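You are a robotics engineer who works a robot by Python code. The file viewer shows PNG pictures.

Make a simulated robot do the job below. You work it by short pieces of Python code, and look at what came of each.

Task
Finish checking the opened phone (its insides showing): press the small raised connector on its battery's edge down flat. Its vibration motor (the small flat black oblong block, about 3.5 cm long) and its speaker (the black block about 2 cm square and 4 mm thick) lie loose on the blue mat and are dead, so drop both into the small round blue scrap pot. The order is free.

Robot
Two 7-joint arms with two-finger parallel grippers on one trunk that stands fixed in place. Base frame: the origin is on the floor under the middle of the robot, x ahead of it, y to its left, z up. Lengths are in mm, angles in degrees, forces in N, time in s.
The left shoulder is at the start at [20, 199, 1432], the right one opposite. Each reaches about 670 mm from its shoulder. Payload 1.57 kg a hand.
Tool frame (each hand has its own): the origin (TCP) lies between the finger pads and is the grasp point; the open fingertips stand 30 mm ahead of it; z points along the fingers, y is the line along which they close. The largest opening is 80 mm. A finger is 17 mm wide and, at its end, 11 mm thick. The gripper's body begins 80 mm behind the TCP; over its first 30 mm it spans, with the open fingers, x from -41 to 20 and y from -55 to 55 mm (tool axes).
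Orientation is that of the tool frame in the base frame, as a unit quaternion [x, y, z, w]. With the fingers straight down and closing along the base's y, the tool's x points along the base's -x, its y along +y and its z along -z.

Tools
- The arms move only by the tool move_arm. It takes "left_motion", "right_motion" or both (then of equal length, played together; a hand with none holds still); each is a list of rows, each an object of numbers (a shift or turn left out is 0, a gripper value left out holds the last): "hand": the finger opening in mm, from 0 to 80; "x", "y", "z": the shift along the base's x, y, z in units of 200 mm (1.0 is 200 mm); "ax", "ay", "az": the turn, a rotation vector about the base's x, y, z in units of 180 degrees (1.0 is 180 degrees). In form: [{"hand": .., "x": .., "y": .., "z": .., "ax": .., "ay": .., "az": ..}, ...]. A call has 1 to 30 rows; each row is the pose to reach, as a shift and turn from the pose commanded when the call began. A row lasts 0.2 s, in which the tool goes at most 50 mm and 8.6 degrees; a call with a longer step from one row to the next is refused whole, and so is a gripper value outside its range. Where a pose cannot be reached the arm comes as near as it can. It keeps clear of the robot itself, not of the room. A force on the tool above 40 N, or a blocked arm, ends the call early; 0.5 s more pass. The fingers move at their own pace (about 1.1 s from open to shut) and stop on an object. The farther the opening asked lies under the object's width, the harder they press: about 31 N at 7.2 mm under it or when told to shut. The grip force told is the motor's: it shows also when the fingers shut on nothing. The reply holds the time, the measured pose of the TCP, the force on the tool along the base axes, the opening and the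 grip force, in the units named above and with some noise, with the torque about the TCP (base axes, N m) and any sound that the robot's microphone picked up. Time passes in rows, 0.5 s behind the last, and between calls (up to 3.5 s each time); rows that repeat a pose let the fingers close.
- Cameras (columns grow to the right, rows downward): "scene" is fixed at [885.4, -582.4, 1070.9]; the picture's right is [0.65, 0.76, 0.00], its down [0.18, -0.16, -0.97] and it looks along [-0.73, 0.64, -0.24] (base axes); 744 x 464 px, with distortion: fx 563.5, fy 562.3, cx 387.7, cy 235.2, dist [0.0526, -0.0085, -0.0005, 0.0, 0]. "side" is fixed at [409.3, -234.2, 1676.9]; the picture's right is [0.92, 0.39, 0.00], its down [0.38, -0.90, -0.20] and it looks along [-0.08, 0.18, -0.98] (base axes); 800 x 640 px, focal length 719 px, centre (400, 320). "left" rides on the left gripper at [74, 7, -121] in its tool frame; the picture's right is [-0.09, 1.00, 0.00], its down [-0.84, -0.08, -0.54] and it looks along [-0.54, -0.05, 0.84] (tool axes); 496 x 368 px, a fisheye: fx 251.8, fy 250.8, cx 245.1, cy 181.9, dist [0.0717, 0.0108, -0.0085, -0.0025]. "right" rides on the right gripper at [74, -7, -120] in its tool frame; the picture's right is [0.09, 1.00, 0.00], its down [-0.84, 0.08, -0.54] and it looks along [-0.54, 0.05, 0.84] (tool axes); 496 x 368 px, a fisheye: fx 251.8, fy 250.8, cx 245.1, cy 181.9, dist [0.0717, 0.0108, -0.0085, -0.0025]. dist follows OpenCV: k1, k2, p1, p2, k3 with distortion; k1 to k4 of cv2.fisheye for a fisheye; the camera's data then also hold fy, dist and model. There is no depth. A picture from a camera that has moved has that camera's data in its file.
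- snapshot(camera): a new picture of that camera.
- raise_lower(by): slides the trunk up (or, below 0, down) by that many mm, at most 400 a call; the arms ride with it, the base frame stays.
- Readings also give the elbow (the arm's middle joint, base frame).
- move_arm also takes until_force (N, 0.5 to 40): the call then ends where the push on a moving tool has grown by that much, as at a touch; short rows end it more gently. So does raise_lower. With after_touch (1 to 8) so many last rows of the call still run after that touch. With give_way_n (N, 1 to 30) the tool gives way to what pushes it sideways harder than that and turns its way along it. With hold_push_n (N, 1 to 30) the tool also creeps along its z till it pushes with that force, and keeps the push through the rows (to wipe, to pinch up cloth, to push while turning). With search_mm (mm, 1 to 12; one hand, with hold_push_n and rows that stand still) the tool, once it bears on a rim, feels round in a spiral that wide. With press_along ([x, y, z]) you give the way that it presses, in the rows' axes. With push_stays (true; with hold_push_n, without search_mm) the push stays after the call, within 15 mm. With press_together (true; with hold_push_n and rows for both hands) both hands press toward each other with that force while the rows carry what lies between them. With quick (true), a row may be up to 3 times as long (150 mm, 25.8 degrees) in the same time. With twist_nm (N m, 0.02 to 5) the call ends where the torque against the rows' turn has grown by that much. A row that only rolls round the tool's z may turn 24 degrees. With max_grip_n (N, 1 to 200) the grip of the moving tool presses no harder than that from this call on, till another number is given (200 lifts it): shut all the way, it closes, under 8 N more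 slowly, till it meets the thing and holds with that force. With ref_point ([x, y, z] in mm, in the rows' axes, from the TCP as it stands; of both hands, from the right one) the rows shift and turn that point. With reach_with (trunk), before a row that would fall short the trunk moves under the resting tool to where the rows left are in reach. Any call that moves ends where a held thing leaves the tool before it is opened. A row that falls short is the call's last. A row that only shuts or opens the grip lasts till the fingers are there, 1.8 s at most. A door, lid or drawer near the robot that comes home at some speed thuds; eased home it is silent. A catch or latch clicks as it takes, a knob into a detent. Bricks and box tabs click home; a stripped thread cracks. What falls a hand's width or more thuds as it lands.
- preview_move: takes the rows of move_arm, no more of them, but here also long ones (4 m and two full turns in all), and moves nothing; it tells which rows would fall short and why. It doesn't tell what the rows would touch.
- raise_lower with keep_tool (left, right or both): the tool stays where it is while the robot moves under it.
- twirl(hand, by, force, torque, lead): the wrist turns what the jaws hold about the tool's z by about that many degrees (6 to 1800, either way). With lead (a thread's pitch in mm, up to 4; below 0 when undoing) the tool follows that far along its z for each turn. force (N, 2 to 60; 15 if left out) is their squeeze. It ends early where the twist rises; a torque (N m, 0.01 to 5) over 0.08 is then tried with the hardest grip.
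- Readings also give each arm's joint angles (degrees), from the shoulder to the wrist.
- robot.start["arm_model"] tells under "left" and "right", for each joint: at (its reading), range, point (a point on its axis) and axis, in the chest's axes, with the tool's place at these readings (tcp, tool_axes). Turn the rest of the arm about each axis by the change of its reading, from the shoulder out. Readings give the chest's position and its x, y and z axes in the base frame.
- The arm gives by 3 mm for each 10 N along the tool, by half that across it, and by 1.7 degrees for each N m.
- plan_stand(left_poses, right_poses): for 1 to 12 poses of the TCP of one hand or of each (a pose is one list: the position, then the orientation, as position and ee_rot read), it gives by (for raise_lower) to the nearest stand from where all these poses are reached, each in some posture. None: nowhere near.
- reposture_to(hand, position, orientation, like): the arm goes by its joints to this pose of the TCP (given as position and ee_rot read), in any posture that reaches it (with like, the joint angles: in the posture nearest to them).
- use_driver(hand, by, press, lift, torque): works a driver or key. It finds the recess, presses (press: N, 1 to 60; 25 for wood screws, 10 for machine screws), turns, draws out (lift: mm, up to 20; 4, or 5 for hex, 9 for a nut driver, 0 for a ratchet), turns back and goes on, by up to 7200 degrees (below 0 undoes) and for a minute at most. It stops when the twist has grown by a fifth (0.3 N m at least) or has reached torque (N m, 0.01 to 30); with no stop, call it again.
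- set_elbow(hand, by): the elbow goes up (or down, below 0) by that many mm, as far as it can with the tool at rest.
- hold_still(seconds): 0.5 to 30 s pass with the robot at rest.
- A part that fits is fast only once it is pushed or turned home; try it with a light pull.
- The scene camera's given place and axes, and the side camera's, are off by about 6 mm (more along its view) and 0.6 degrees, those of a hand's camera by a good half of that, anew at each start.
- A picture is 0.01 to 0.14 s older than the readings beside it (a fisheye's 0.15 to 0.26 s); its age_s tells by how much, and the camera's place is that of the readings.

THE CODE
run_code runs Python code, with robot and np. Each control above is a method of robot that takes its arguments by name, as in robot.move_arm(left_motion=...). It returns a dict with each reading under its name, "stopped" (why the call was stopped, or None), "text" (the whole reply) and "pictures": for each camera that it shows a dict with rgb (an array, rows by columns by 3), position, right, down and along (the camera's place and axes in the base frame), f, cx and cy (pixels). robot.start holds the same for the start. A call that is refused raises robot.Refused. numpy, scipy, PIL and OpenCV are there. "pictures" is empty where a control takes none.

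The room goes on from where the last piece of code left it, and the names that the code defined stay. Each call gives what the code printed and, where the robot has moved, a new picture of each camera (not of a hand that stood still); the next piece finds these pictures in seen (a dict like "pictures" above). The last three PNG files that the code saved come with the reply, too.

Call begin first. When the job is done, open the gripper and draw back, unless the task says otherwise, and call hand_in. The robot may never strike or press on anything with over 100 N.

Request:
begin()

```text
The code runs in /workdir/runs/start0.
time: 0.0
left_position: [237.4, 46.8, 1045.9]
left_ee_rot: [0.0, 1.0, 0.0, 0.0]
left_contact_force: [-0.2, -0.3, -0.5]
left_ft_torque: [0.03, -0.02, -0.02]
left_width: 80.2
left_gripper_force: 0.1
left_joint angles: [3.0, -6.3, -32.3, 106.3, -4.0, -112.2, 31.1]
left_elbow: [56.0, 161.8, 1198.1]
right_position: [264.8, -228.0, 1006.0]
right_ee_rot: [0.0, 1.0, 0.0, 0.0]
right_contact_force: [0.0, -0.2, -1.0]
right_ft_torque: [0.06, -0.02, -0.02]
right_width: 80.1
right_gripper_force: 0.0
right_joint angles: [11.6, 41.4, -37.5, 103.2, 39.5, -86.4, 36.6]
right_elbow: [78.5, -344.4, 1250.8]
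trunk travel left (down, up): [-807.0, 433.0]
chest position: [-0.8, 0.8, 1431.8]
chest axes: [[1.0, -0.0002, 0.0], [0.0002, 1.0, 0.0], [0.0, 0.0, 1.0]]
at 0 s; pictures: scene, right, left, side
```

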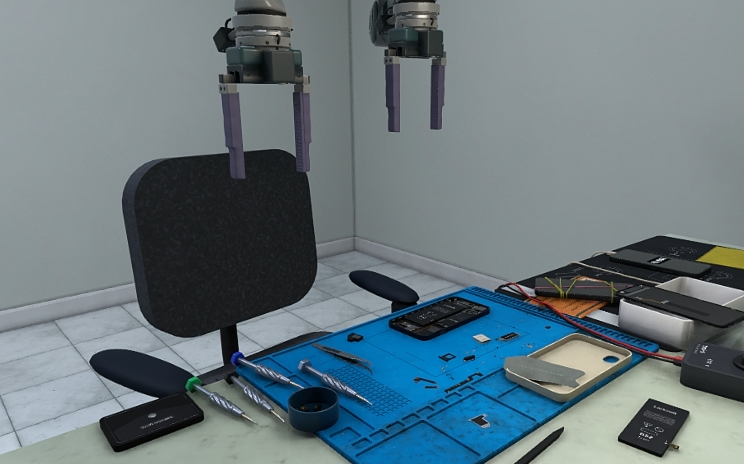

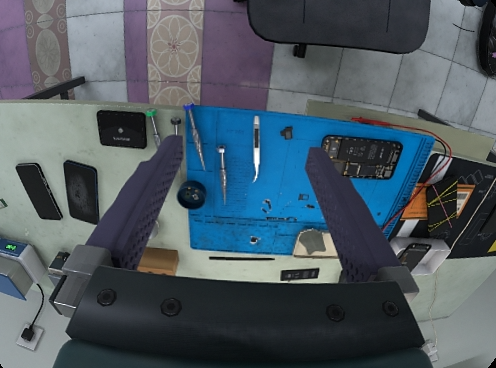

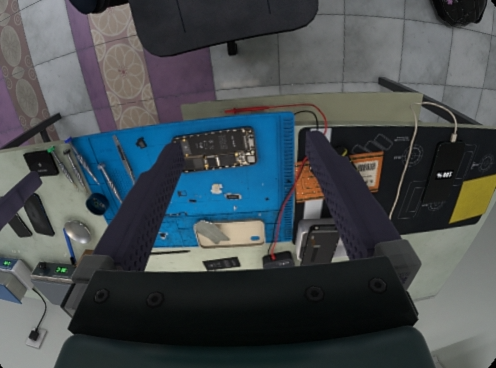

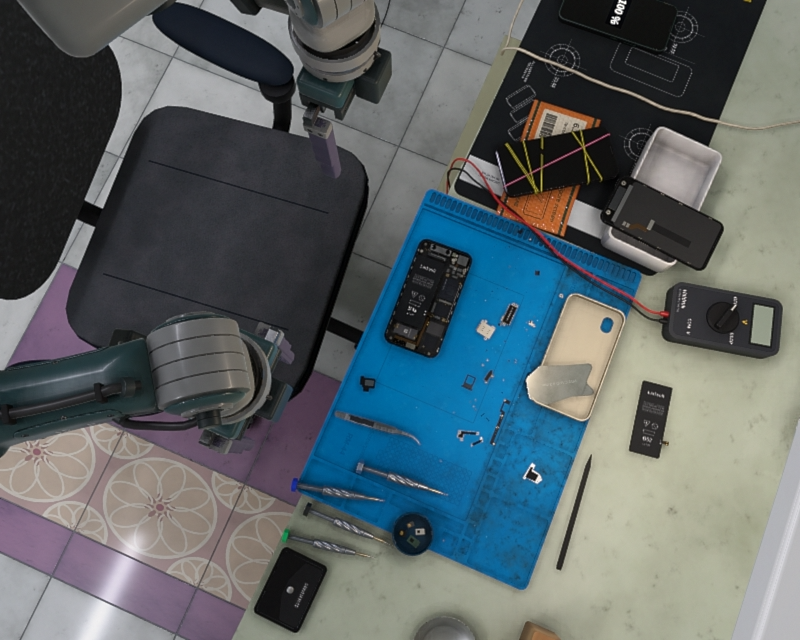

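```python
import cv2, json
from PIL import Image
print(robot.start.keys())
for k,p in robot.start['pictures'].items():
    print(k,{a:(b if a!='rgb' else b.shape) for a,b in p.items()})
print(robot.start['arm_model'])
def crop(p,x0,y0,x1,y1,s,name):
    im=Image.fromarray(p['rgb']).crop((x0,y0,x1,y1)).resize((int((x1-x0)*s),int((y1-y0)*s)),Image.BICUBIC); im.save(name)
P=robot.start['pictures']
crop(P['side'],320,210,600,590,3,'a.png')
crop(P['scene'],270,270,600,464,3.5,'b.png')
```

```text
dict_keys(['stopped', 'text', 'time', 'left_position', 'left_ee_rot', 'left_contact_force', 'left_ft_torque', 'left_width', 'left_gripper_force', 'left_joint angles', 'left_elbow', 'right_position', 'right_ee_rot', 'right_contact_force', 'right_ft_torque', 'right_width', 'right_gripper_force', 'right_joint angles', 'right_elbow', 'trunk travel left (down, up)', 'chest position', 'chest axes', 'pictures', 'arm_model'])
scene {'position': array([ 885.4, -582.4, 1070.9]), 'right': array([0.6546, 0.7559, 0.    ]), 'down': array([ 0.1833, -0.1587, -0.9702]), 'along': array([-0.7334,  0.6351, -0.2425]), 'f': 563.5, 'cx': 387.7, 'cy': 235.2, 'fy': 562.3, 'dist': array([ 0.0526, -0.0085, -0.0005,  0.    ,  0.    ]), 'model': 'radial', 'age_s': 0.114, 'rgb': (464, 744, 3)}
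right {'position': array([ 189.9, -234. , 1125.3]), 'right': array([-9.110e-02,  9.959e-01, -7.000e-04]), 'down': array([0.8363, 0.0769, 0.5429]), 'along': array([ 0.5407,  0.0489, -0.8398]), 'f': 251.8, 'cx': 245.1, 'cy': 181.9, 'fy': 250.8, 'dist': array([ 0.0717,  0.0108, -0.0085, -0.0025]), 'model': 'fisheye', 'age_s': 0.214, 'rgb': (368, 496, 3)}
left {'position': array([ 164.5,   52.5, 1166.9]), 'right': array([0.0928, 0.9957, 0.0014]), 'down': array([ 0.8362, -0.0788,  0.5426]), 'along': array([ 0.5404, -0.0492, -0.84  ]), 'f': 251.8, 'cx': 245.1, 'cy': 181.9, 'fy': 250.8, 'dist': array([ 0.0717,  0.0108, -0.0085, -0.0025]), 'model': 'fisheye', 'age_s': 0.223, 'rgb': (368, 496, 3)}
side {'position': array([ 409.3, -234.2, 1676.9]), 'right': array([0.9221, 0.3869, 0.    ]), 'down': array([ 0.3791, -0.9035, -0.1998]), 'along': array([-0.0773,  0.1842, -0.9798]), 'f': 718.7, 'cx': 400.0, 'cy': 320.0, 'age_s': 0.118, 'rgb': (640, 800, 3)}
{'left': {'at': [3.01, -6.28, -32.29, 106.3, -3.98, -112.16, 31.13], 'range': [[-66.0, 170.0], [-23.0, 147.0], [-147.0, 147.0], [2.0, 144.0], [-164.0, 164.0], [-115.0, 115.0], [-172.0, 172.0]], 'point': [[20.0, 137.8, 0.0], [20.0, 198.9, 0.0], [23.7, 191.1, -71.2], [54.5, 158.9, -234.7], [118.0, 118.4, -232.3], [237.0, 46.4, -175.7], [237.0, 46.4, -230.7]], 'axis': [[0.0, -1.0, 0.0], [0.9986, 0.0, 0.0524], [-0.0521, 0.1094, 0.9926], [-0.5383, -0.8403, 0.0644], [-0.7927, 0.4789, -0.3771], [-0.5171, -0.8559, 0.0001], [0.0001, 0.0, 1.0]], 'slides': [False, False, False, False, False, False, False], 'tcp': [237.0, 46.4, -385.7], 'tool_axes': [[-1.0, 0.0002, 0.0001], [0.0002, 1.0, 0.0], [-0.0001, 0.0, -1.0]]}, 'right': {'at': [11.55, 41.43, -37.55, 103.17, 39.54, -86.41, 36.65], 'range': [[-66.0, 170.0], [-23.0, 147.0], [-147.0, 147.0], [2.0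, 144.0], [-164.0, 164.0], [-115.0, 115.0], [-172.0, 172.0]], 'point': [[20.0, -137.8, 0.0], [20.0, -198.9, 0.0], [30.8, -246.4, -52.7], [78.4, -345.2, -181.9], [143.9, -317.3, -206.5], [264.2, -227.9, -215.9], [264.2, -227.9, -270.9]], 'axis': [[0.0, -1.0, 0.0], [-0.9797, 0.0, -0.2003], [0.1502, -0.6617, -0.7346], [0.492, -0.5945, 0.636], [0.8008, 0.5957, -0.0626], [0.5969, -0.8023, 0.0008], [0.0004, -0.0007, -1.0]], 'slides': [False, False, False, False, False, False, False], 'tcp': [264.2, -228.0, -425.9], 'tool_axes': [[-1.0, 0.0, -0.0004], [0.0, 1.0, -0.0007], [0.0004, -0.0007, -1.0]]}}
at 0 s; pictures: a.png, b.png
```

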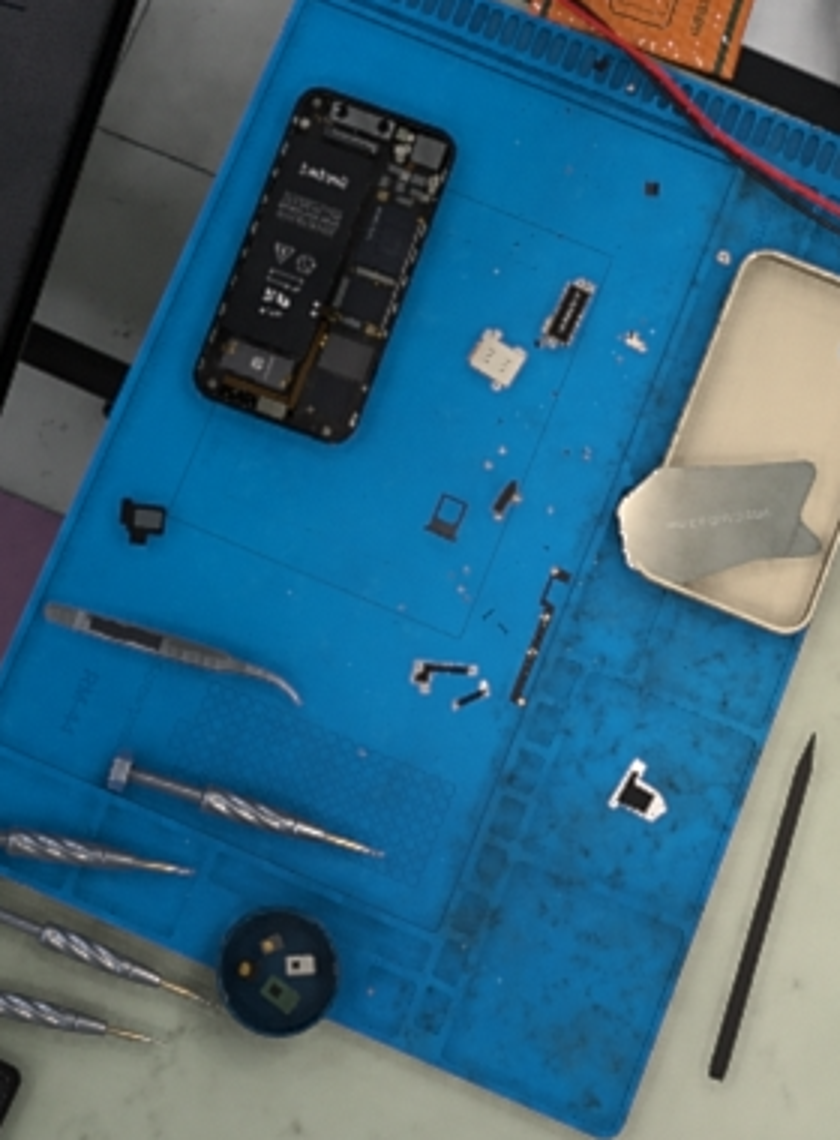

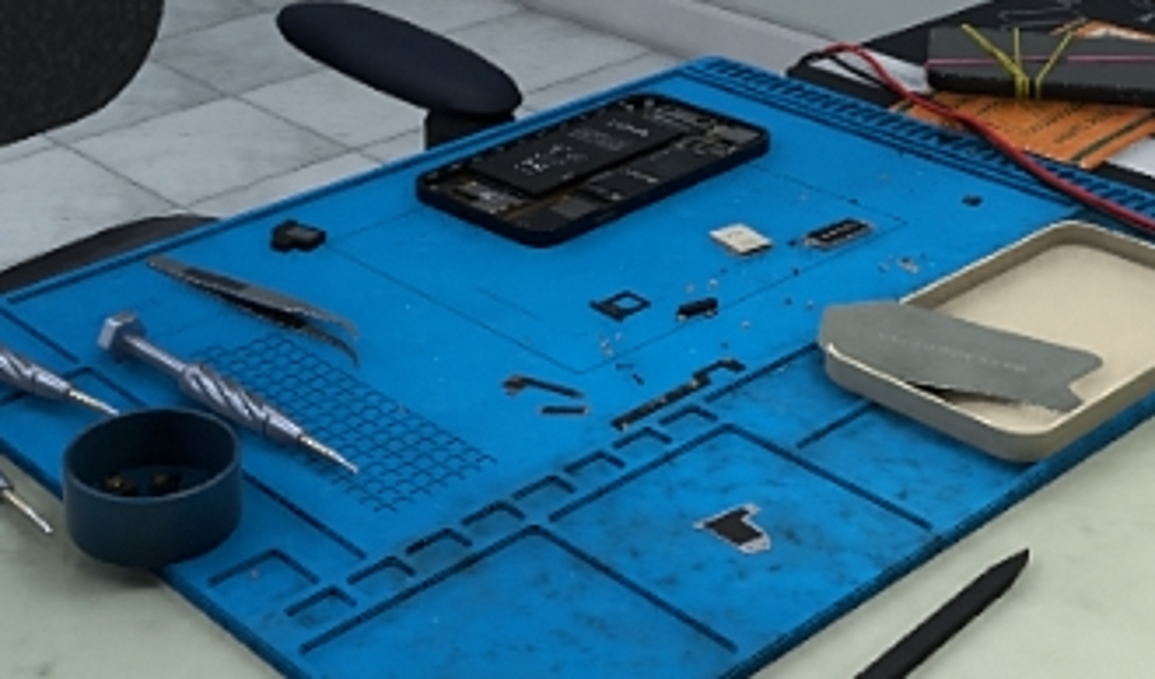

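```python
from scipy.spatial.transform import Rotation as Rot
def Kof(p): return np.array([[p['f'],0,p['cx']],[0,p.get('fy',p['f']),p['cy']],[0,0,1.]])
def Rof(p): return np.stack([p['right'],p['down'],p['along']],1)
def ray(p,u,v):
    pt=np.array([[[u,v]]],float)
    m=p.get('model')
    if m=='fisheye': n=cv2.fisheye.undistortPoints(pt,Kof(p),np.array(p['dist'],float))[0,0]
    elif m=='radial': n=cv2.undistortPoints(pt,Kof(p),np.array(p['dist'],float))[0,0]
    else: n=np.array([(u-p['cx'])/p['f'],(v-p['cy'])/p['f']])
    d=Rof(p)@np.array([n[0],n[1],1.]); return np.array(p['position'],float),d/np.linalg.norm(d)
def proj(p,X):
    X=np.atleast_2d(np.array(X,float)); c=(X-p['position'])@Rof(p)
    m=p.get('model')
    if m=='fisheye':
        r=np.hypot(c[:,0],c[:,1]); th=np.arctan2(r,c[:,2]); k=p['dist']
        td=th*(1+k[0]*th**2+k[1]*th**4+k[2]*th**6+k[3]*th**8); s=td/np.maximum(r,1e-9)
        return np.stack([p['f']*c[:,0]*s+p['cx'],p['fy']*c[:,1]*s+p['cy']],1)
    if m=='radial':
        return cv2.projectPoints(c.reshape(-1,1,3),np.zeros(3),np.zeros(3),Kof(p),np.array(p['dist'],float))[0].reshape(-1,2)
    return np.stack([p['f']*c[:,0]/c[:,2]+p['cx'],p['f']*c[:,1]/c[:,2]+p['cy']],1)
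def onz(p,u,v,z):
    o,d=ray(p,u,v); return o+d*(z-o[2])/d[2]
def tri(obs):
    A=np.zeros((3,3));b=np.zeros(3);rs=[ray(*o) for o in obs]
    for o,d in rs:
        M=np.eye(3)-np.outer(d,d);A+=M;b+=M@o
    X=np.linalg.solve(A,b)
    return X,[round(float(np.linalg.norm(np.cross(X-o,d))),1) for o,d in rs]
np.set_printoptions(precision=1,suppress=True)
S=P['side'];C=P['scene']
def s3(u,v): return (S,320+u/3,210+v/3)
def c3(u,v): return (C,270+u/3.5,270+v/3.5)
for n,a,b in [('speaker',(144,520),(298,234)),('motor',(568,313),(838,232)),('plate',(498,360),(742,238)),('sim',(449,510),(624,302)),('bracket',(638,792),(735,527)),('pot',(278,972),(152,458)),('sq',(652,188),(972,200)),('tip',(383,855),(357,470))]:
    print(n,*tri([s3(*a),c3(*b)]))
def ortho(p,x0,x1,y0,y1,z,s,name=None,grid=10):
    # top view: image up = +x, image left = +y
    xs=np.arange(x1,x0,-1/s); ys=np.arange(y1,y0,-1/s)
    X,Y=np.meshgrid(xs,ys,indexing='ij')
    uv=proj(p,np.stack([X.ravel(),Y.ravel(),np.full(X.size,z)],1)).astype(np.float32)
    im=cv2.remap(p['rgb'],uv[:,0].reshape(X.shape),uv[:,1].reshape(X.shape),cv2.INTER_CUBIC)
    im=np.ascontiguousarray(im)
    if grid:
        for x in np.arange(np.ceil(x0/grid)*grid,x1,grid):
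            r=int(round((x1-x)*s)); cv2.line(im,(0,r),(8,r),(255,255,0),1); cv2.putText(im,str(int(x)),(10,r+4),0,0.4,(255,255,0),1)
        for y in np.arange(np.ceil(y0/grid)*grid,y1,grid):
            c=int(round((y1-y)*s)); cv2.line(im,(c,0),(c,8),(255,255,0),1); cv2.putText(im,str(int(y)),(c-14,20),0,0.4,(255,255,0),1)
    if name: Image.fromarray(im).save(name)
    return im
```

```text
speaker [ 329.4 -155.4  755.5] [2.4, 2.4]
motor [464.3  -0.3 757. ] [1.9, 1.9]
plate [443.7 -31.6 756.6] [2.1, 2.1]
sim [ 448.1 -100.6  753.9] [2.5, 2.5]
bracket [ 565.  -179.7  753. ] [2.2, 2.2]
pot [ 453.3 -303.7  772.6] [2.0, 2.0]
sq [478.2  67.1 756. ] [2.0, 2.0]
tip [ 475.7 -245.5  756.2] [2.9, 2.9]
at 0 s; pictures: none, as the robot has not moved
```

```python
q=[0,1,0,0]
print(onz(S,420,300,762),onz(S,428,313,762))
print(robot.plan_stand(right_poses=[[329,-155,783]+q,[464,0,783]+q,[453,-303,820]+q,[370,-40,785]+q]))
print(robot.plan_stand(left_poses=[[464,0,783]+q,[370,-40,785]+q]))
ortho(S,290,600,-340,100,755,2.5,'a.png',20)
```

```text
[350.9 -27.5 762. ] [367.1 -39.5 762. ]
{'stopped': None, 'text': 'by: None', 'by': None, 'pictures': {}}
{'stopped': None, 'text': 'by: None', 'by': None, 'pictures': {}}
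at 0 s; pictures: scene, side, a.png
```

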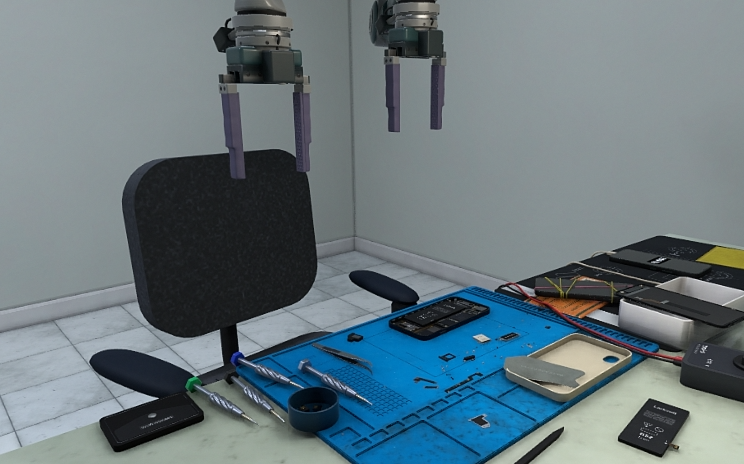

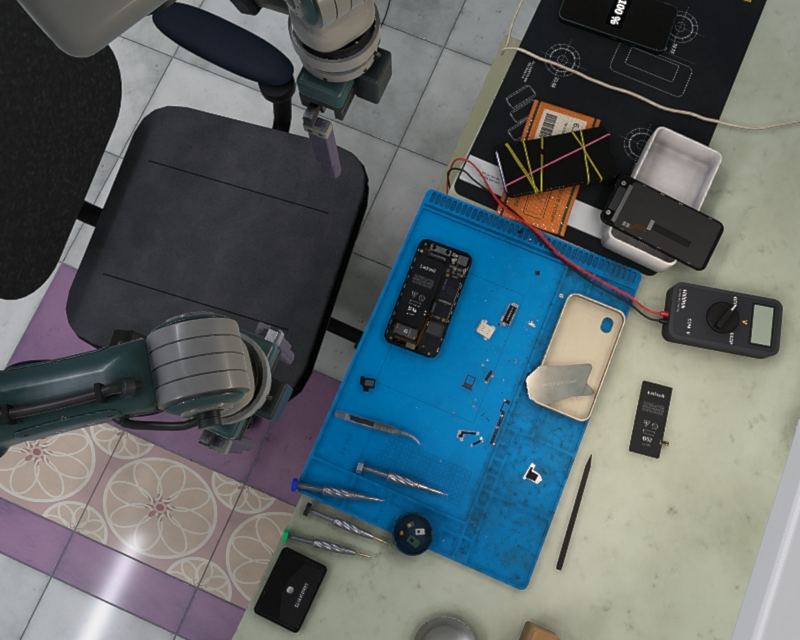

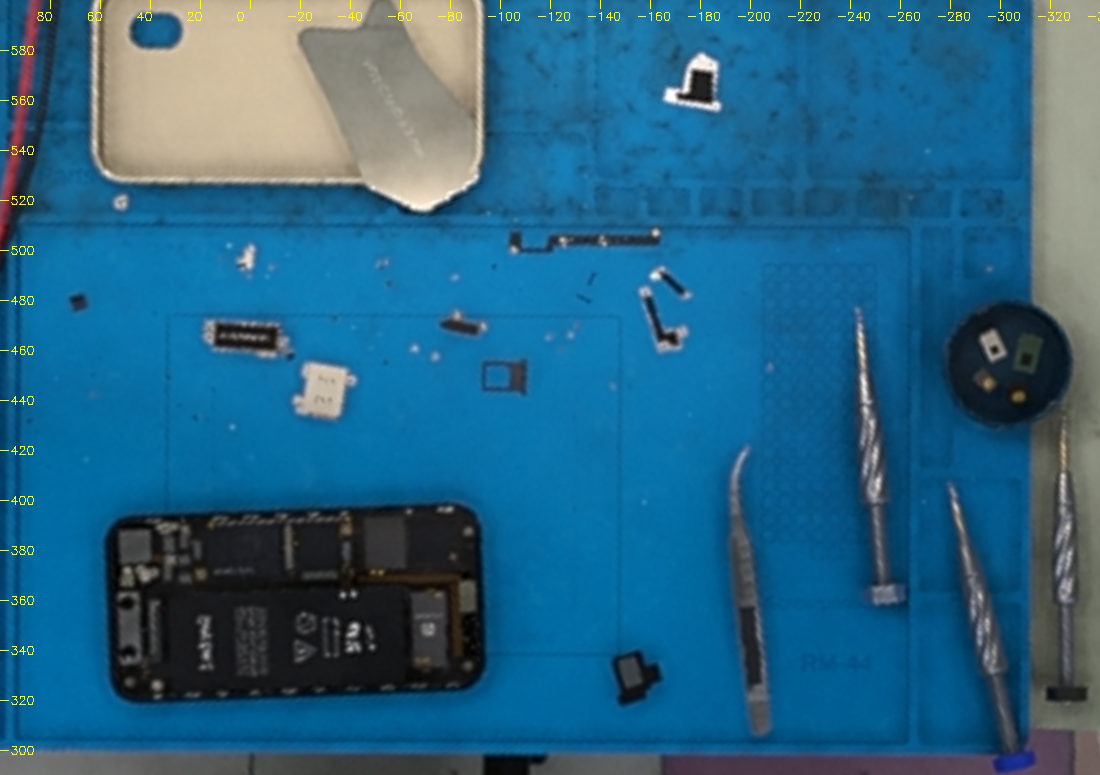

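```python
for n,p in [('spk',[329,-155,783]),('motor',[464,0,783]),('pot',[453,-303,820]),('conn',[365,-40,790])]:
    print(n,'R',robot.plan_stand(right_poses=[p+q])['text'],'L',robot.plan_stand(left_poses=[p+q])['text'])
print(robot.preview_move(right_motion=[dict(x=(329-265)/200,y=(-155+228)/200,z=(783-1006)/200)])['text'])
print(robot.preview_move(right_motion=[dict(x=(464-265)/200,y=(0+228)/200,z=(783-1006)/200)])['text'])
print(robot.preview_move(left_motion=[dict(x=(464-237)/200,y=(0-47)/200,z=(783-1046)/200)])['text'])
```

```text
spk R by: -300.0 L by: None
motor R by: None L by: None
pot R by: None L by: None
conn R by: -400.0 L by: -400.0
right hand would fall short: row 1 (row 1: the arm is stretched; short by 83.0 mm and 0.0 degrees; the last pose is in reach with the trunk moved by -150.0 mm; with reach_with the robot looks for a place from which the rows are in reach)
right hand would fall short: row 1 (row 1: the arm is stretched; short by 210.0 mm and 0.0 degrees; no clear posture reaches the last pose from here; with reach_with the robot looks for a place from which the rows are in reach)
left hand would fall short: row 1 (row 1: the arm would meet the robot's body; short by 202.0 mm and 0.0 degrees; no clear posture reaches the last pose from here; with reach_with the robot looks for a place from which the rows are in reach)
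at 0 s; pictures: scene, side
```

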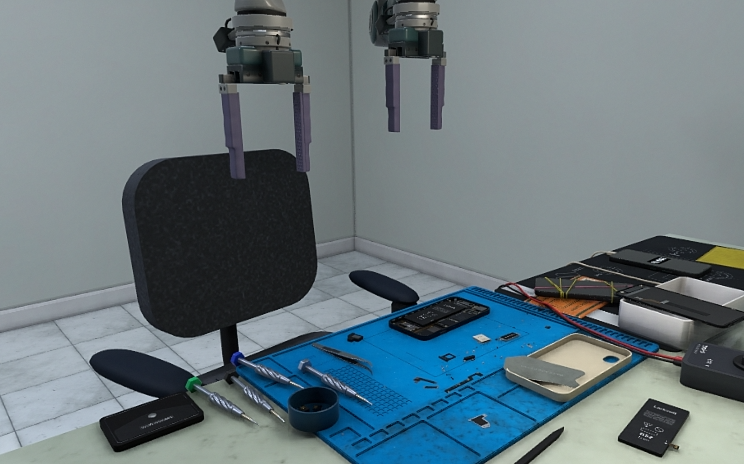

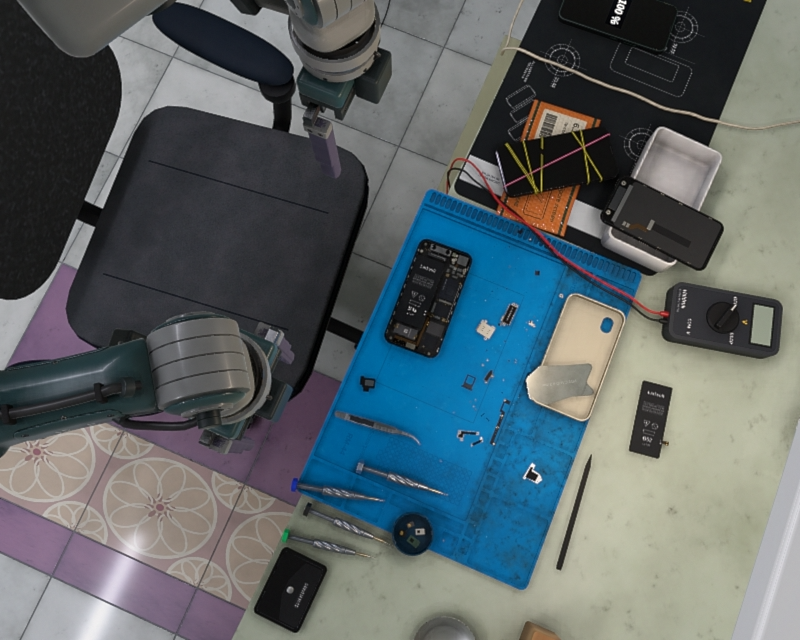

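```python
for X in [(0,0,1432),(0,0,1232),(0,0,1032),(0,0,900),(100,0,1300),(-100,0,1300)]:
    print(X,proj(C,X),proj(S,X))
# chair back outline seen from side camera, at several heights
for uv in [(120,80),(100,170),(70,240),(30,295),(0,298)]:
    print(uv,[onz(S,*uv,z) for z in (650,800,950)])
for uv in [(150,160),(220,152),(290,150),(122,200),(316,270),(150,325)]:
    o,d=ray(C,*uv); print(uv,[o+d*(x-o[0])/d[0] for x in (-100,-200,-300)])
crop(C,100,0,500,400,2,'a.png')
crop(S,0,0,400,460,2,'b.png')
```

```text
(0, 0, 1432) [[ 301.5 -138.3]] [[-254.9 -405.8]]
(0, 0, 1232) [[306.8  -3.1]] [[ -3.6 -71.1]]
(0, 0, 1032) [[311.1 116.2]] [[108.3  78. ]]
(0, 0, 900) [[313.6 188. ]] [[153.4 138.1]]
(100, 0, 1300) [[340.3 -58.7]] [[ 79.5 -97.6]]
(-100, 0, 1300) [[274.9 -37.2]] [[-202.9 -204. ]]
(120, 80) [array([-224. ,  142.8,  650. ]), array([-131.5,   87.7,  800. ]), array([-39. ,  32.6, 950. ])]
(100, 170) [array([-183.3,   -2.9,  650. ]), array([-96.7, -36.7, 800. ]), array([-10.2, -70.5, 950. ])]
(70, 240) [array([-172.9, -119.3,  650. ]), array([ -87.9, -136.1,  800. ]), array([  -2.8, -152.9,  950. ])]
(30, 295) [array([-187.3, -216.8,  650. ]), array([-100.2, -219.4,  800. ]), array([ -13. , -221.9,  950. ])]
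(0, 298) [array([-225.7, -237.9,  650. ]), array([-133. , -237.3,  800. ]), array([ -40.2, -236.8,  950. ])]
(150, 160) [array([-100. , -257.1,  961.8]), array([-200. , -224.1,  950.8]), array([-300. , -191.1,  939.7])]
(220, 152) [array([-100. , -133.3,  967.8]), array([-200. ,  -87.8,  957.3]), array([-300. ,  -42.2,  946.9])]
(290, 150) [array([-100. ,   13.2,  962.8]), array([-200. ,   73.6,  951.8]), array([-300. ,  134. ,  940.8])]
(122, 200) [array([-100. , -307.9,  899.6]), array([-200. , -280.1,  882.2]), array([-300. , -252.2,  864.8])]
(316, 270) [array([-100. ,   65.2,  700.7]), array([-200. ,  130.9,  663.2]), array([-300. ,  196.6,  625.6])]
(150, 325) [array([-100. , -285.8,  671.8]), array([-200. , -255.7,  631.3]), array([-300. , -225.6,  590.8])]
at 0 s; pictures: a.png, b.png
```

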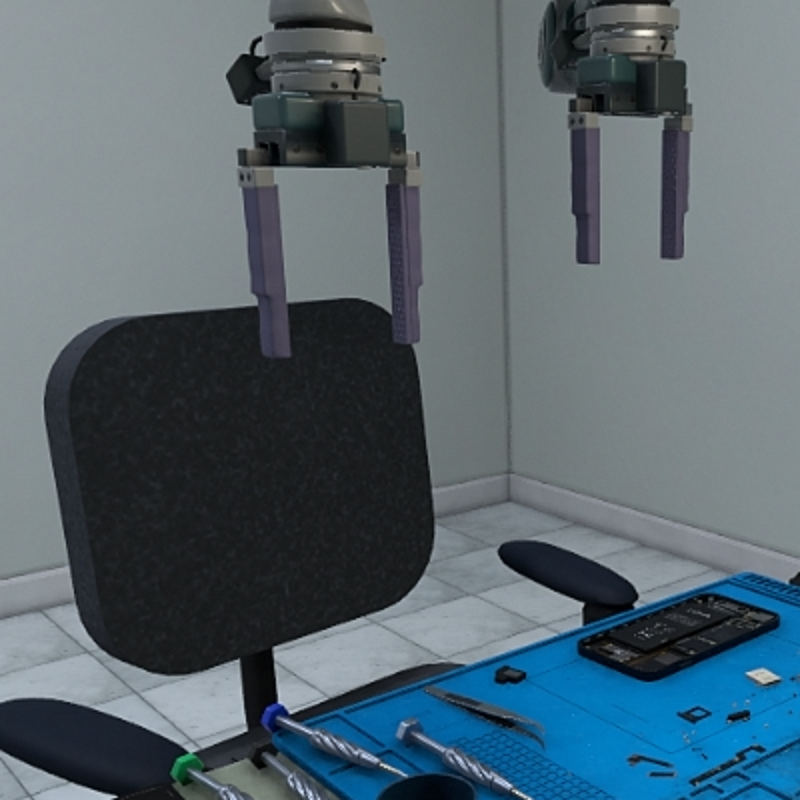

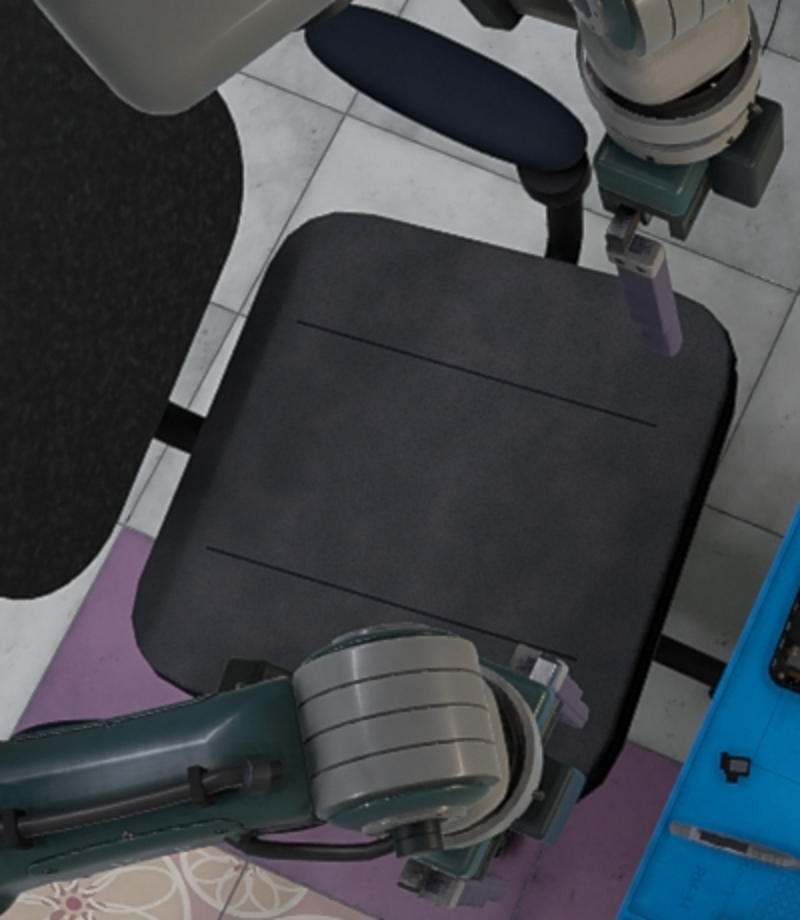

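```python
from scipy.optimize import least_squares
AM=robot.start['arm_model']
def fk(h,j,chest=(0,0,0)):
    m=AM[h]; R=np.eye(3); t=np.zeros(3); pts=[]
    for i in range(7):
        a=np.array(m['axis'][i]);p=np.array(m['point'][i])
        pts.append(R@p+t)
        Ri=Rot.from_rotvec(a/np.linalg.norm(a)*np.radians(j[i]-m['at'][i])).as_matrix()
        t=R@(p-Ri@p)+t; R=R@Ri
    return R@np.array(m['tcp'])+t+chest, R@np.array(m['tool_axes']).T, np.array(pts)+chest
def ik(h,pos,R,chestz,j0=None,w=0.02):
    m=AM[h]; lo,hi=np.array(m['range']).T
    j0=np.array(m['at'] if j0 is None else j0,float)
    def f(j):
        p,Rr,_=fk(h,j,(0,0,chestz))
        return np.r_[p-pos,200*Rot.from_matrix(Rr@R.T).as_rotvec(),w*(j-j0)]
    s=least_squares(f,np.clip(j0,lo+3,hi-3),bounds=(lo+2,hi-2))
    return s.x,np.linalg.norm(s.fun[:6]),fk(h,s.x,(0,0,chestz))[2][3]
R0=Rot.from_quat([0,1,0,0]).as_matrix()
def ori(yaw=0,lean=0,roll=0):
    # yaw about base z; lean: fingers tilt toward +x (of the yawed frame); roll: fingers tilt toward +y
    return (Rot.from_euler('z',yaw,degrees=True)*Rot.from_euler('y',-lean,degrees=True)*Rot.from_euler('x',roll,degrees=True)).as_matrix()@R0
print(ori(0,20)[:,2]*100,ori(0,0,20)[:,2]*100)
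for cz in (1132,1082,1032):
    print('chest',cz)
    for n,p,R in [('spk',[329,-155,783],ori()),('conn',[365,-40,790],ori()),('motor15',[459,0,783],ori(0,15)),('motor20',[456,0,783],ori(0,20)),('pot15',[450,-303,820],ori(0,15)),('look',[400,-40,850],ori(0,0))]:
        print(n,*ik('right',np.array(p),R,cz,[40,40,-30,60,30,-80,30]))
for p,R in [([380,280,1350],ori(0,50)),([350,250,1330],ori(0,45)),([350,250,1280],ori(0,30))]:
    print(*ik('left',np.array(p),R,1432))
for p,R in [([380,-230,1300],ori(0,30)),([330,-230,1280],ori(0,20))]:
    print(*ik('right',np.array(p),R,1432))
```

```text
[ 34.2   0.  -94. ] [  0.   34.2 -94. ]
chest 1132
spk [  31.9   25.7  -40.6   98.    40.3 -105.5   41.7] 0.008848495372644684 [ 154.8 -287.3  953.3]
conn [  43.4    0.9  -45.7   72.5   30.9 -103.4   44.2] 0.006133444528281729 [ 197.9 -183.7  970.7]
motor15 [ 57.3 -15.6 -44.4  31.4  20.  -73.4  37.3] 0.044474950272234 [ 219.8 -116.9 1025.9]
motor20 [ 50.4 -10.4 -47.9  47.8  16.2 -76.5  42.9] 0.015303576906263421 [ 209.7 -136.8  997.7]
pot15 [ 43.8  36.  -30.5  71.1  43.7 -85.2  11.5] 0.003572075679231224 [ 175.8 -328.7 1002.4]
look [  55.2   -2.6  -42.2   63.9   34.1 -108.1   40.9] 0.006350205604630778 [ 226.6 -170.6 1012. ]
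chest 1082
spk [  38.5   28.   -41.   104.1   48.2 -113.    47.2] 0.011122822880593691 [ 172.1 -296.   922.8]
conn [  47.8    1.2  -44.1   78.9   34.7 -112.6   47.3] 0.0074504554447339475 [ 210.1 -185.7  935.1]
motor15 [ 58.5 -11.7 -44.8  46.3  22.4 -86.4  39.8] 0.01691569172464691 [ 226.2 -132.4  977.4]
motor20 [ 53.3  -8.1 -47.3  58.4  19.  -87.5  44. ] 0.009268753015138092 [ 218.4 -146.3  956.5]
pot15 [ 48.5  37.8 -29.2  76.3  45.9 -94.   13.3] 0.0037043152843979927 [ 182.5 -335.5  968.8]
look [  63.3    0.1  -46.6   67.1   44.9 -113.    46.6] 0.010413669511970638 [ 241.9 -180.1  990.8]
chest 1032
spk [  52.3   34.1  -49.7  107.5   63.7 -113.    56.9] 0.015517730699210216 [ 196.  -316.3  917.4]
conn [  60.7    7.   -54.3   82.2   53.8 -113.    58.2] 0.014536593870653657 [ 236.8 -206.8  928. ]
motor15 [ 62.9 -10.6 -43.7  52.7  25.2 -95.4  40.9] 0.012197230184946907 [ 234.9 -137.1  943.1]
motor20 [ 58.2  -7.5 -46.   63.9  22.1 -96.3  44.6] 0.0078771487201545 [ 229.1 -149.   923.9]
pot15 [  54.8   38.4  -28.3   78.3   47.7 -102.1   14.1] 0.004223588551237107 [ 192.9 -337.6  938.5]
look [  75.3    3.5  -55.6   66.9   61.2 -113.    52.8] 0.01546589402275677 [ 256.  -192.   985.3]
[  32.4   37.4    7.8  136.    41.9 -113.    23.2] 0.01821911855652355 [ 142.4  347.1 1287.3]
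[  32.2  -21.    19.8  142.   -19.  -113.   -34.7] 46.59030913529677 [ 161.5  121.6 1253.5]
[  27.   -21.    19.2  136.6  -23.4 -113.   -35.1] 51.01963075768697 [ 144.7  121.3 1241.4]
[  50.    45.6  -25.1  124.3   54.9 -113.    44.7] 0.009690294942126346 [ 169.5 -362.  1337.4]
[  52.1   54.   -31.4  129.4   69.4 -113.    54.6] 0.01605160000145727 [ 153.4 -384.4 1356.4]
at 0 s; pictures: none, as the robot has not moved
```

```python
last=robot.start
def pose(h,r=None):
    r=r or last
    return np.array(r[h+'_position'],float),Rot.from_quat(r[h+'_ee_rot']).as_matrix()
def mkrows(dp,rv,n,hand=None):
    rows=[]
    for i in range(1,n+1):
        s=i/n; d=dict(x=dp[0]*s/200,y=dp[1]*s/200,z=dp[2]*s/200,ax=rv[0]*s/np.pi,ay=rv[1]*s/np.pi,az=rv[2]*s/np.pi)
        d={k:float(v) for k,v in d.items()}
        if hand is not None: d['hand']=float(hand)
        rows.append(d)
    return rows
def rep(r,h):
    p,R=pose(h,r)
    print(h,'t',r['time'],'pos',p,'z-axis',np.round(R[:,2],3).tolist(),'y-axis',np.round(R[:,1],3).tolist(),'F',r[h+'_contact_force'],'w',r[h+'_width'],'gf',r[h+'_gripper_force'],'j',r[h+'_joint angles'],'chest',r['chest position'][2],'stopped',r['stopped'])
    extra=[l for l in r['text'].split('\n') if not l.startswith(('left_','right_','time','trunk travel','chest'))]
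    if extra: print('  ',extra)
def plan(h,p=None,R=None,hand=None,step=30,astep=6,hold=1):
    p0,Rc=pose(h)
    dp=np.zeros(3) if p is None else np.array(p,float)-p0
    rv=np.zeros(3) if R is None else Rot.from_matrix(R@Rc.T).as_rotvec()
    n=int(max(1,np.ceil(np.linalg.norm(dp)/step),np.ceil(np.degrees(np.linalg.norm(rv))/astep)))
    rows=mkrows(dp,rv,n,hand); return rows+[rows[-1]]*hold
def goto(h,p=None,R=None,hand=None,step=30,astep=6,hold=1,prev=True,**kw):
    global last
    rows=plan(h,p,R,hand,step,astep,hold)
    if prev:
        t=robot.preview_move(**{h+'_motion':rows})['text']
        if 'short' in t: print('PREVIEW',t); return None
    last=robot.move_arm(**{h+'_motion':rows},**kw); rep(last,h); return last
def rel(h,d,n=1,hand=None,hold=1,**kw):
    global last
    rows=mkrows(np.array(d,float),np.zeros(3),n,hand); rows+=[rows[-1]]*hold
    last=robot.move_arm(**{h+'_motion':rows},**kw); rep(last,h); return last
print(robot.preview_move(left_motion=plan('left',[380,280,1330],ori(0,50)))['text'])
print(robot.preview_move(right_motion=plan('right',[390,-230,1260],ori(0,30)))['text'])
```

```text
every row is in reach
every row is in reach
at 0 s; pictures: scene, side
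```

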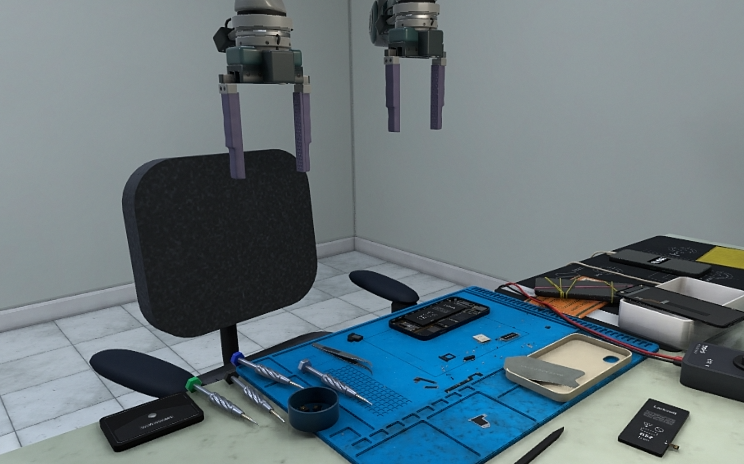

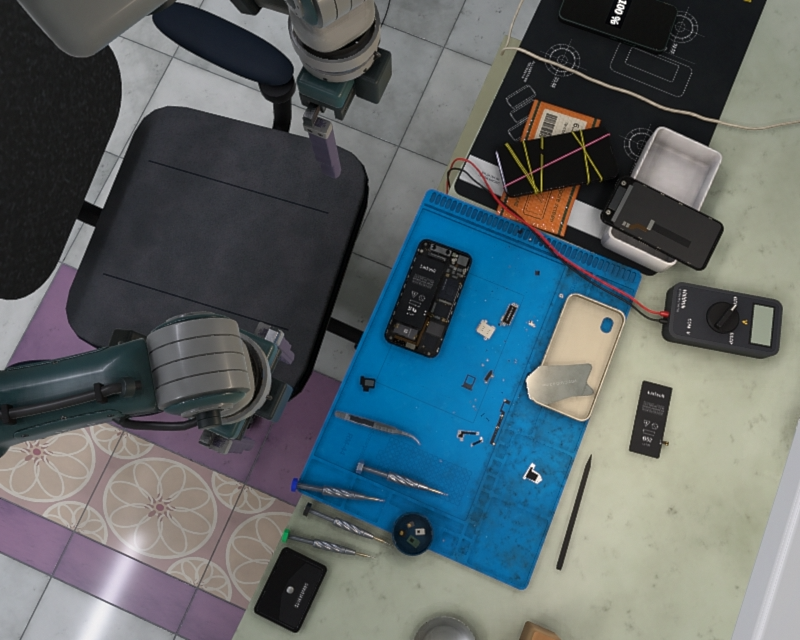

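```python
goto('left',[380,280,1330],ori(0,50))
goto('right',[390,-230,1260],ori(0,30))
last=robot.raise_lower(by=-180); rep(last,'left'); rep(last,'right')
```

```text
left t 4.7 pos [ 380.1  280.5 1329.6] z-axis [0.765, 0.001, -0.643] y-axis [0.001, 1.0, 0.003] F [0.1, 0.3, -0.2] w 80.2 gf 0.1 j [64.0, 84.8, -53.0, 137.2, 56.2, -68.9, 56.6] chest 1431.3 stopped None
   ["left joints allow a turn about the tool's z of: [230.0, -110.0]"]
right t 7.2 pos [ 390.3 -228.2 1258.4] z-axis [0.499, 0.001, -0.867] y-axis [0.001, 1.0, 0.002] F [0.6, -0.5, -0.8] w 80.1 gf 0.0 j [44.7, 48.0, -30.1, 122.6, 50.4, -103.3, 44.7] chest 1430.9 stopped None
   ["right joints allow a turn about the tool's z of: [140.0, -230.0]"]
left t 10.0 pos [ 380.1  278.4 1149.3] z-axis [0.765, 0.001, -0.643] y-axis [0.001, 1.0, 0.003] F [0.6, 0.5, 0.9] w 80.2 gf 0.0 j [64.5, 84.8, -54.2, 137.5, 55.5, -68.7, 57.2] chest 1252.7 stopped None
right t 10.0 pos [ 389.5 -228.3 1079.8] z-axis [0.5, 0.002, -0.866] y-axis [-0.001, 1.0, 0.002] F [0.3, 0.1, -0.5] w 80.1 gf 0.0 j [44.7, 48.8, -30.8, 122.7, 50.6, -102.2, 45.1] chest 1252.7 stopped None
at 10 s; pictures: scene, right, left, side
```

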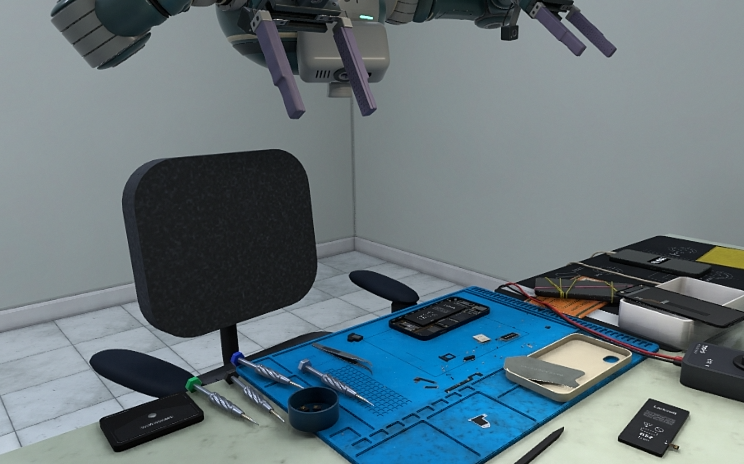

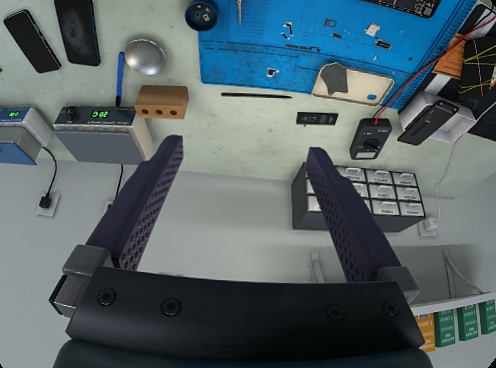

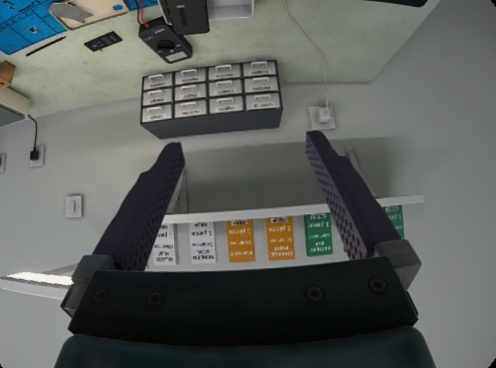

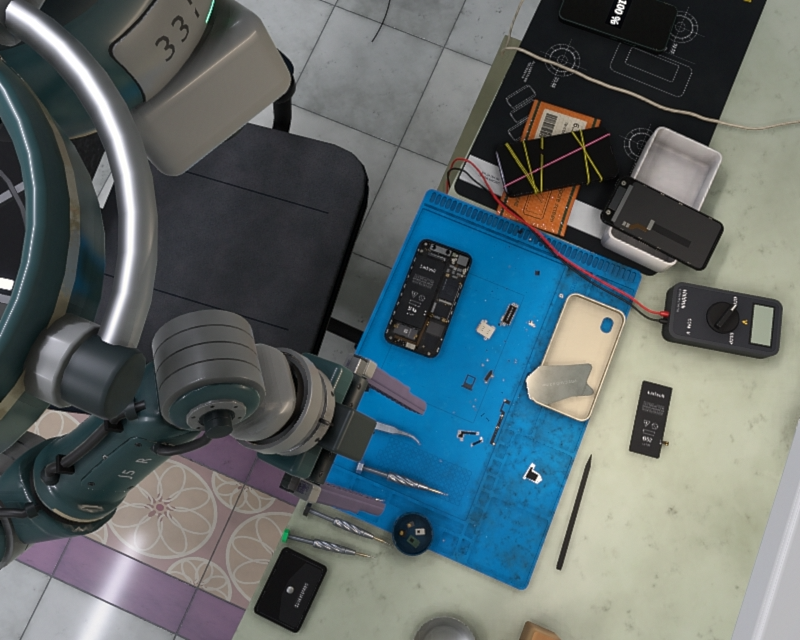

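```python
last=robot.raise_lower(by=-130); rep(last,'left'); rep(last,'right')
goto('right',[385,-90,870],ori(0,0))
```

```text
left t 12.2 pos [ 380.   278.1 1019.1] z-axis [0.765, 0.001, -0.643] y-axis [0.001, 1.0, 0.003] F [0.3, -0.1, 0.5] w 80.2 gf 0.0 j [63.8, 84.7, -53.1, 137.4, 55.8, -68.9, 56.9] chest 1122.5 stopped None
right t 12.2 pos [ 391.3 -229.5  950.5] z-axis [0.5, 0.002, -0.866] y-axis [-0.001, 1.0, 0.002] F [0.6, 0.4, -0.2] w 80.1 gf 0.0 j [44.9, 48.7, -30.6, 122.7, 50.8, -102.7, 45.0] chest 1122.5 stopped None
right t 14.0 pos [382.3 -90.5 870.1] z-axis [0.002, -0.006, -1.0] y-axis [-0.004, 1.0, -0.006] F [0.1, 0.2, 0.9] w 80.1 gf 0.1 j [67.6, 19.7, -66.0, 82.6, 66.3, -102.3, 55.6] chest 1122.2 stopped None
   ["right joints allow a turn about the tool's z of: [120.0, -230.0]"]
at 14 s; pictures: scene, right, left, side
```

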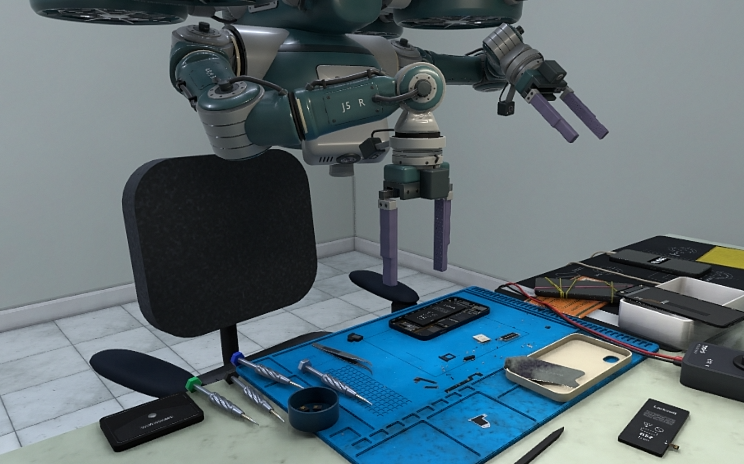

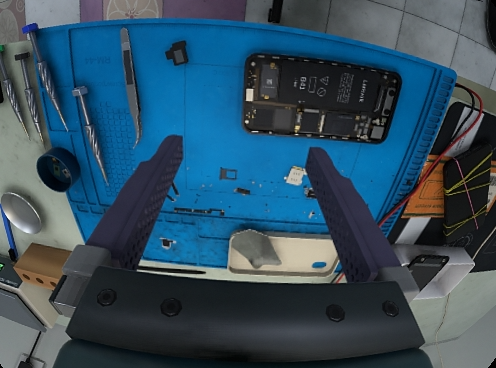

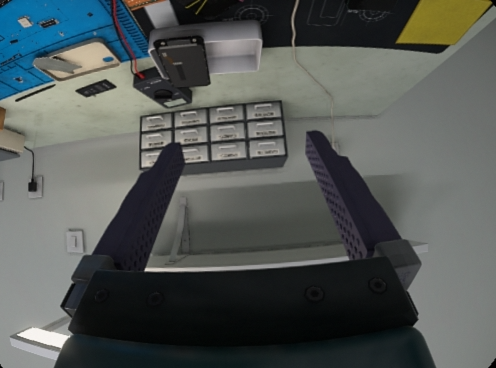

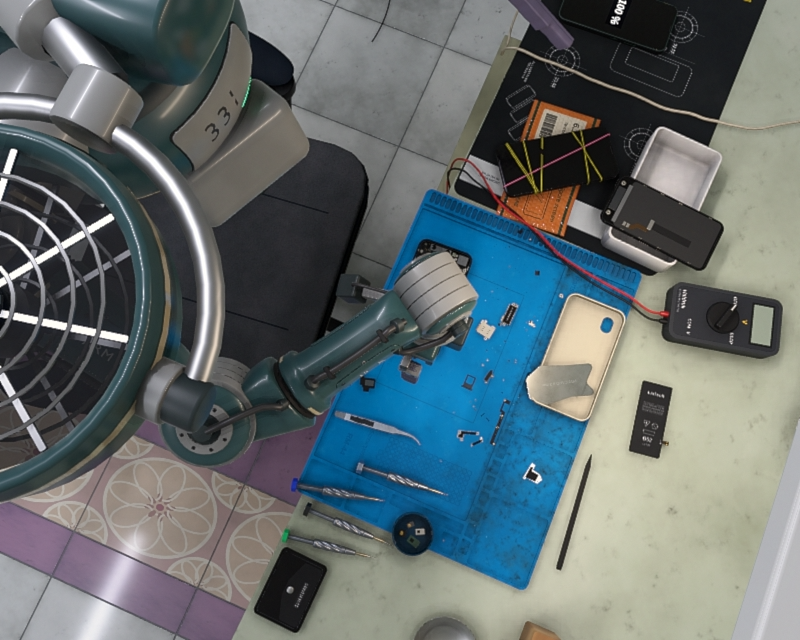

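```python
views=[seen['right']]
goto('right',[365,-40,815],ori(0,0),step=15)
def snap(c='right'):
    return robot.snapshot(camera=c)['pictures'][c]
p=snap(); views.append(p)
crop(p,140,40,380,220,4.5,'a.png')
ortho(p,310,410,-110,70,761,6,'b.png')
```

```text
right t 15.7 pos [365.2 -39.3 813.4] z-axis [-0.002, -0.002, -1.0] y-axis [-0.0, 1.0, -0.002] F [-0.1, 0.8, -0.1] w 80.1 gf 0.0 j [61.6, 10.6, -70.6, 76.6, 59.7, -95.6, 59.8] chest 1122.2 stopped None
   ["right joints allow a turn about the tool's z of: [140.0, -230.0]"]
at 16 s; pictures: scene, right, side, a.png, b.png
```

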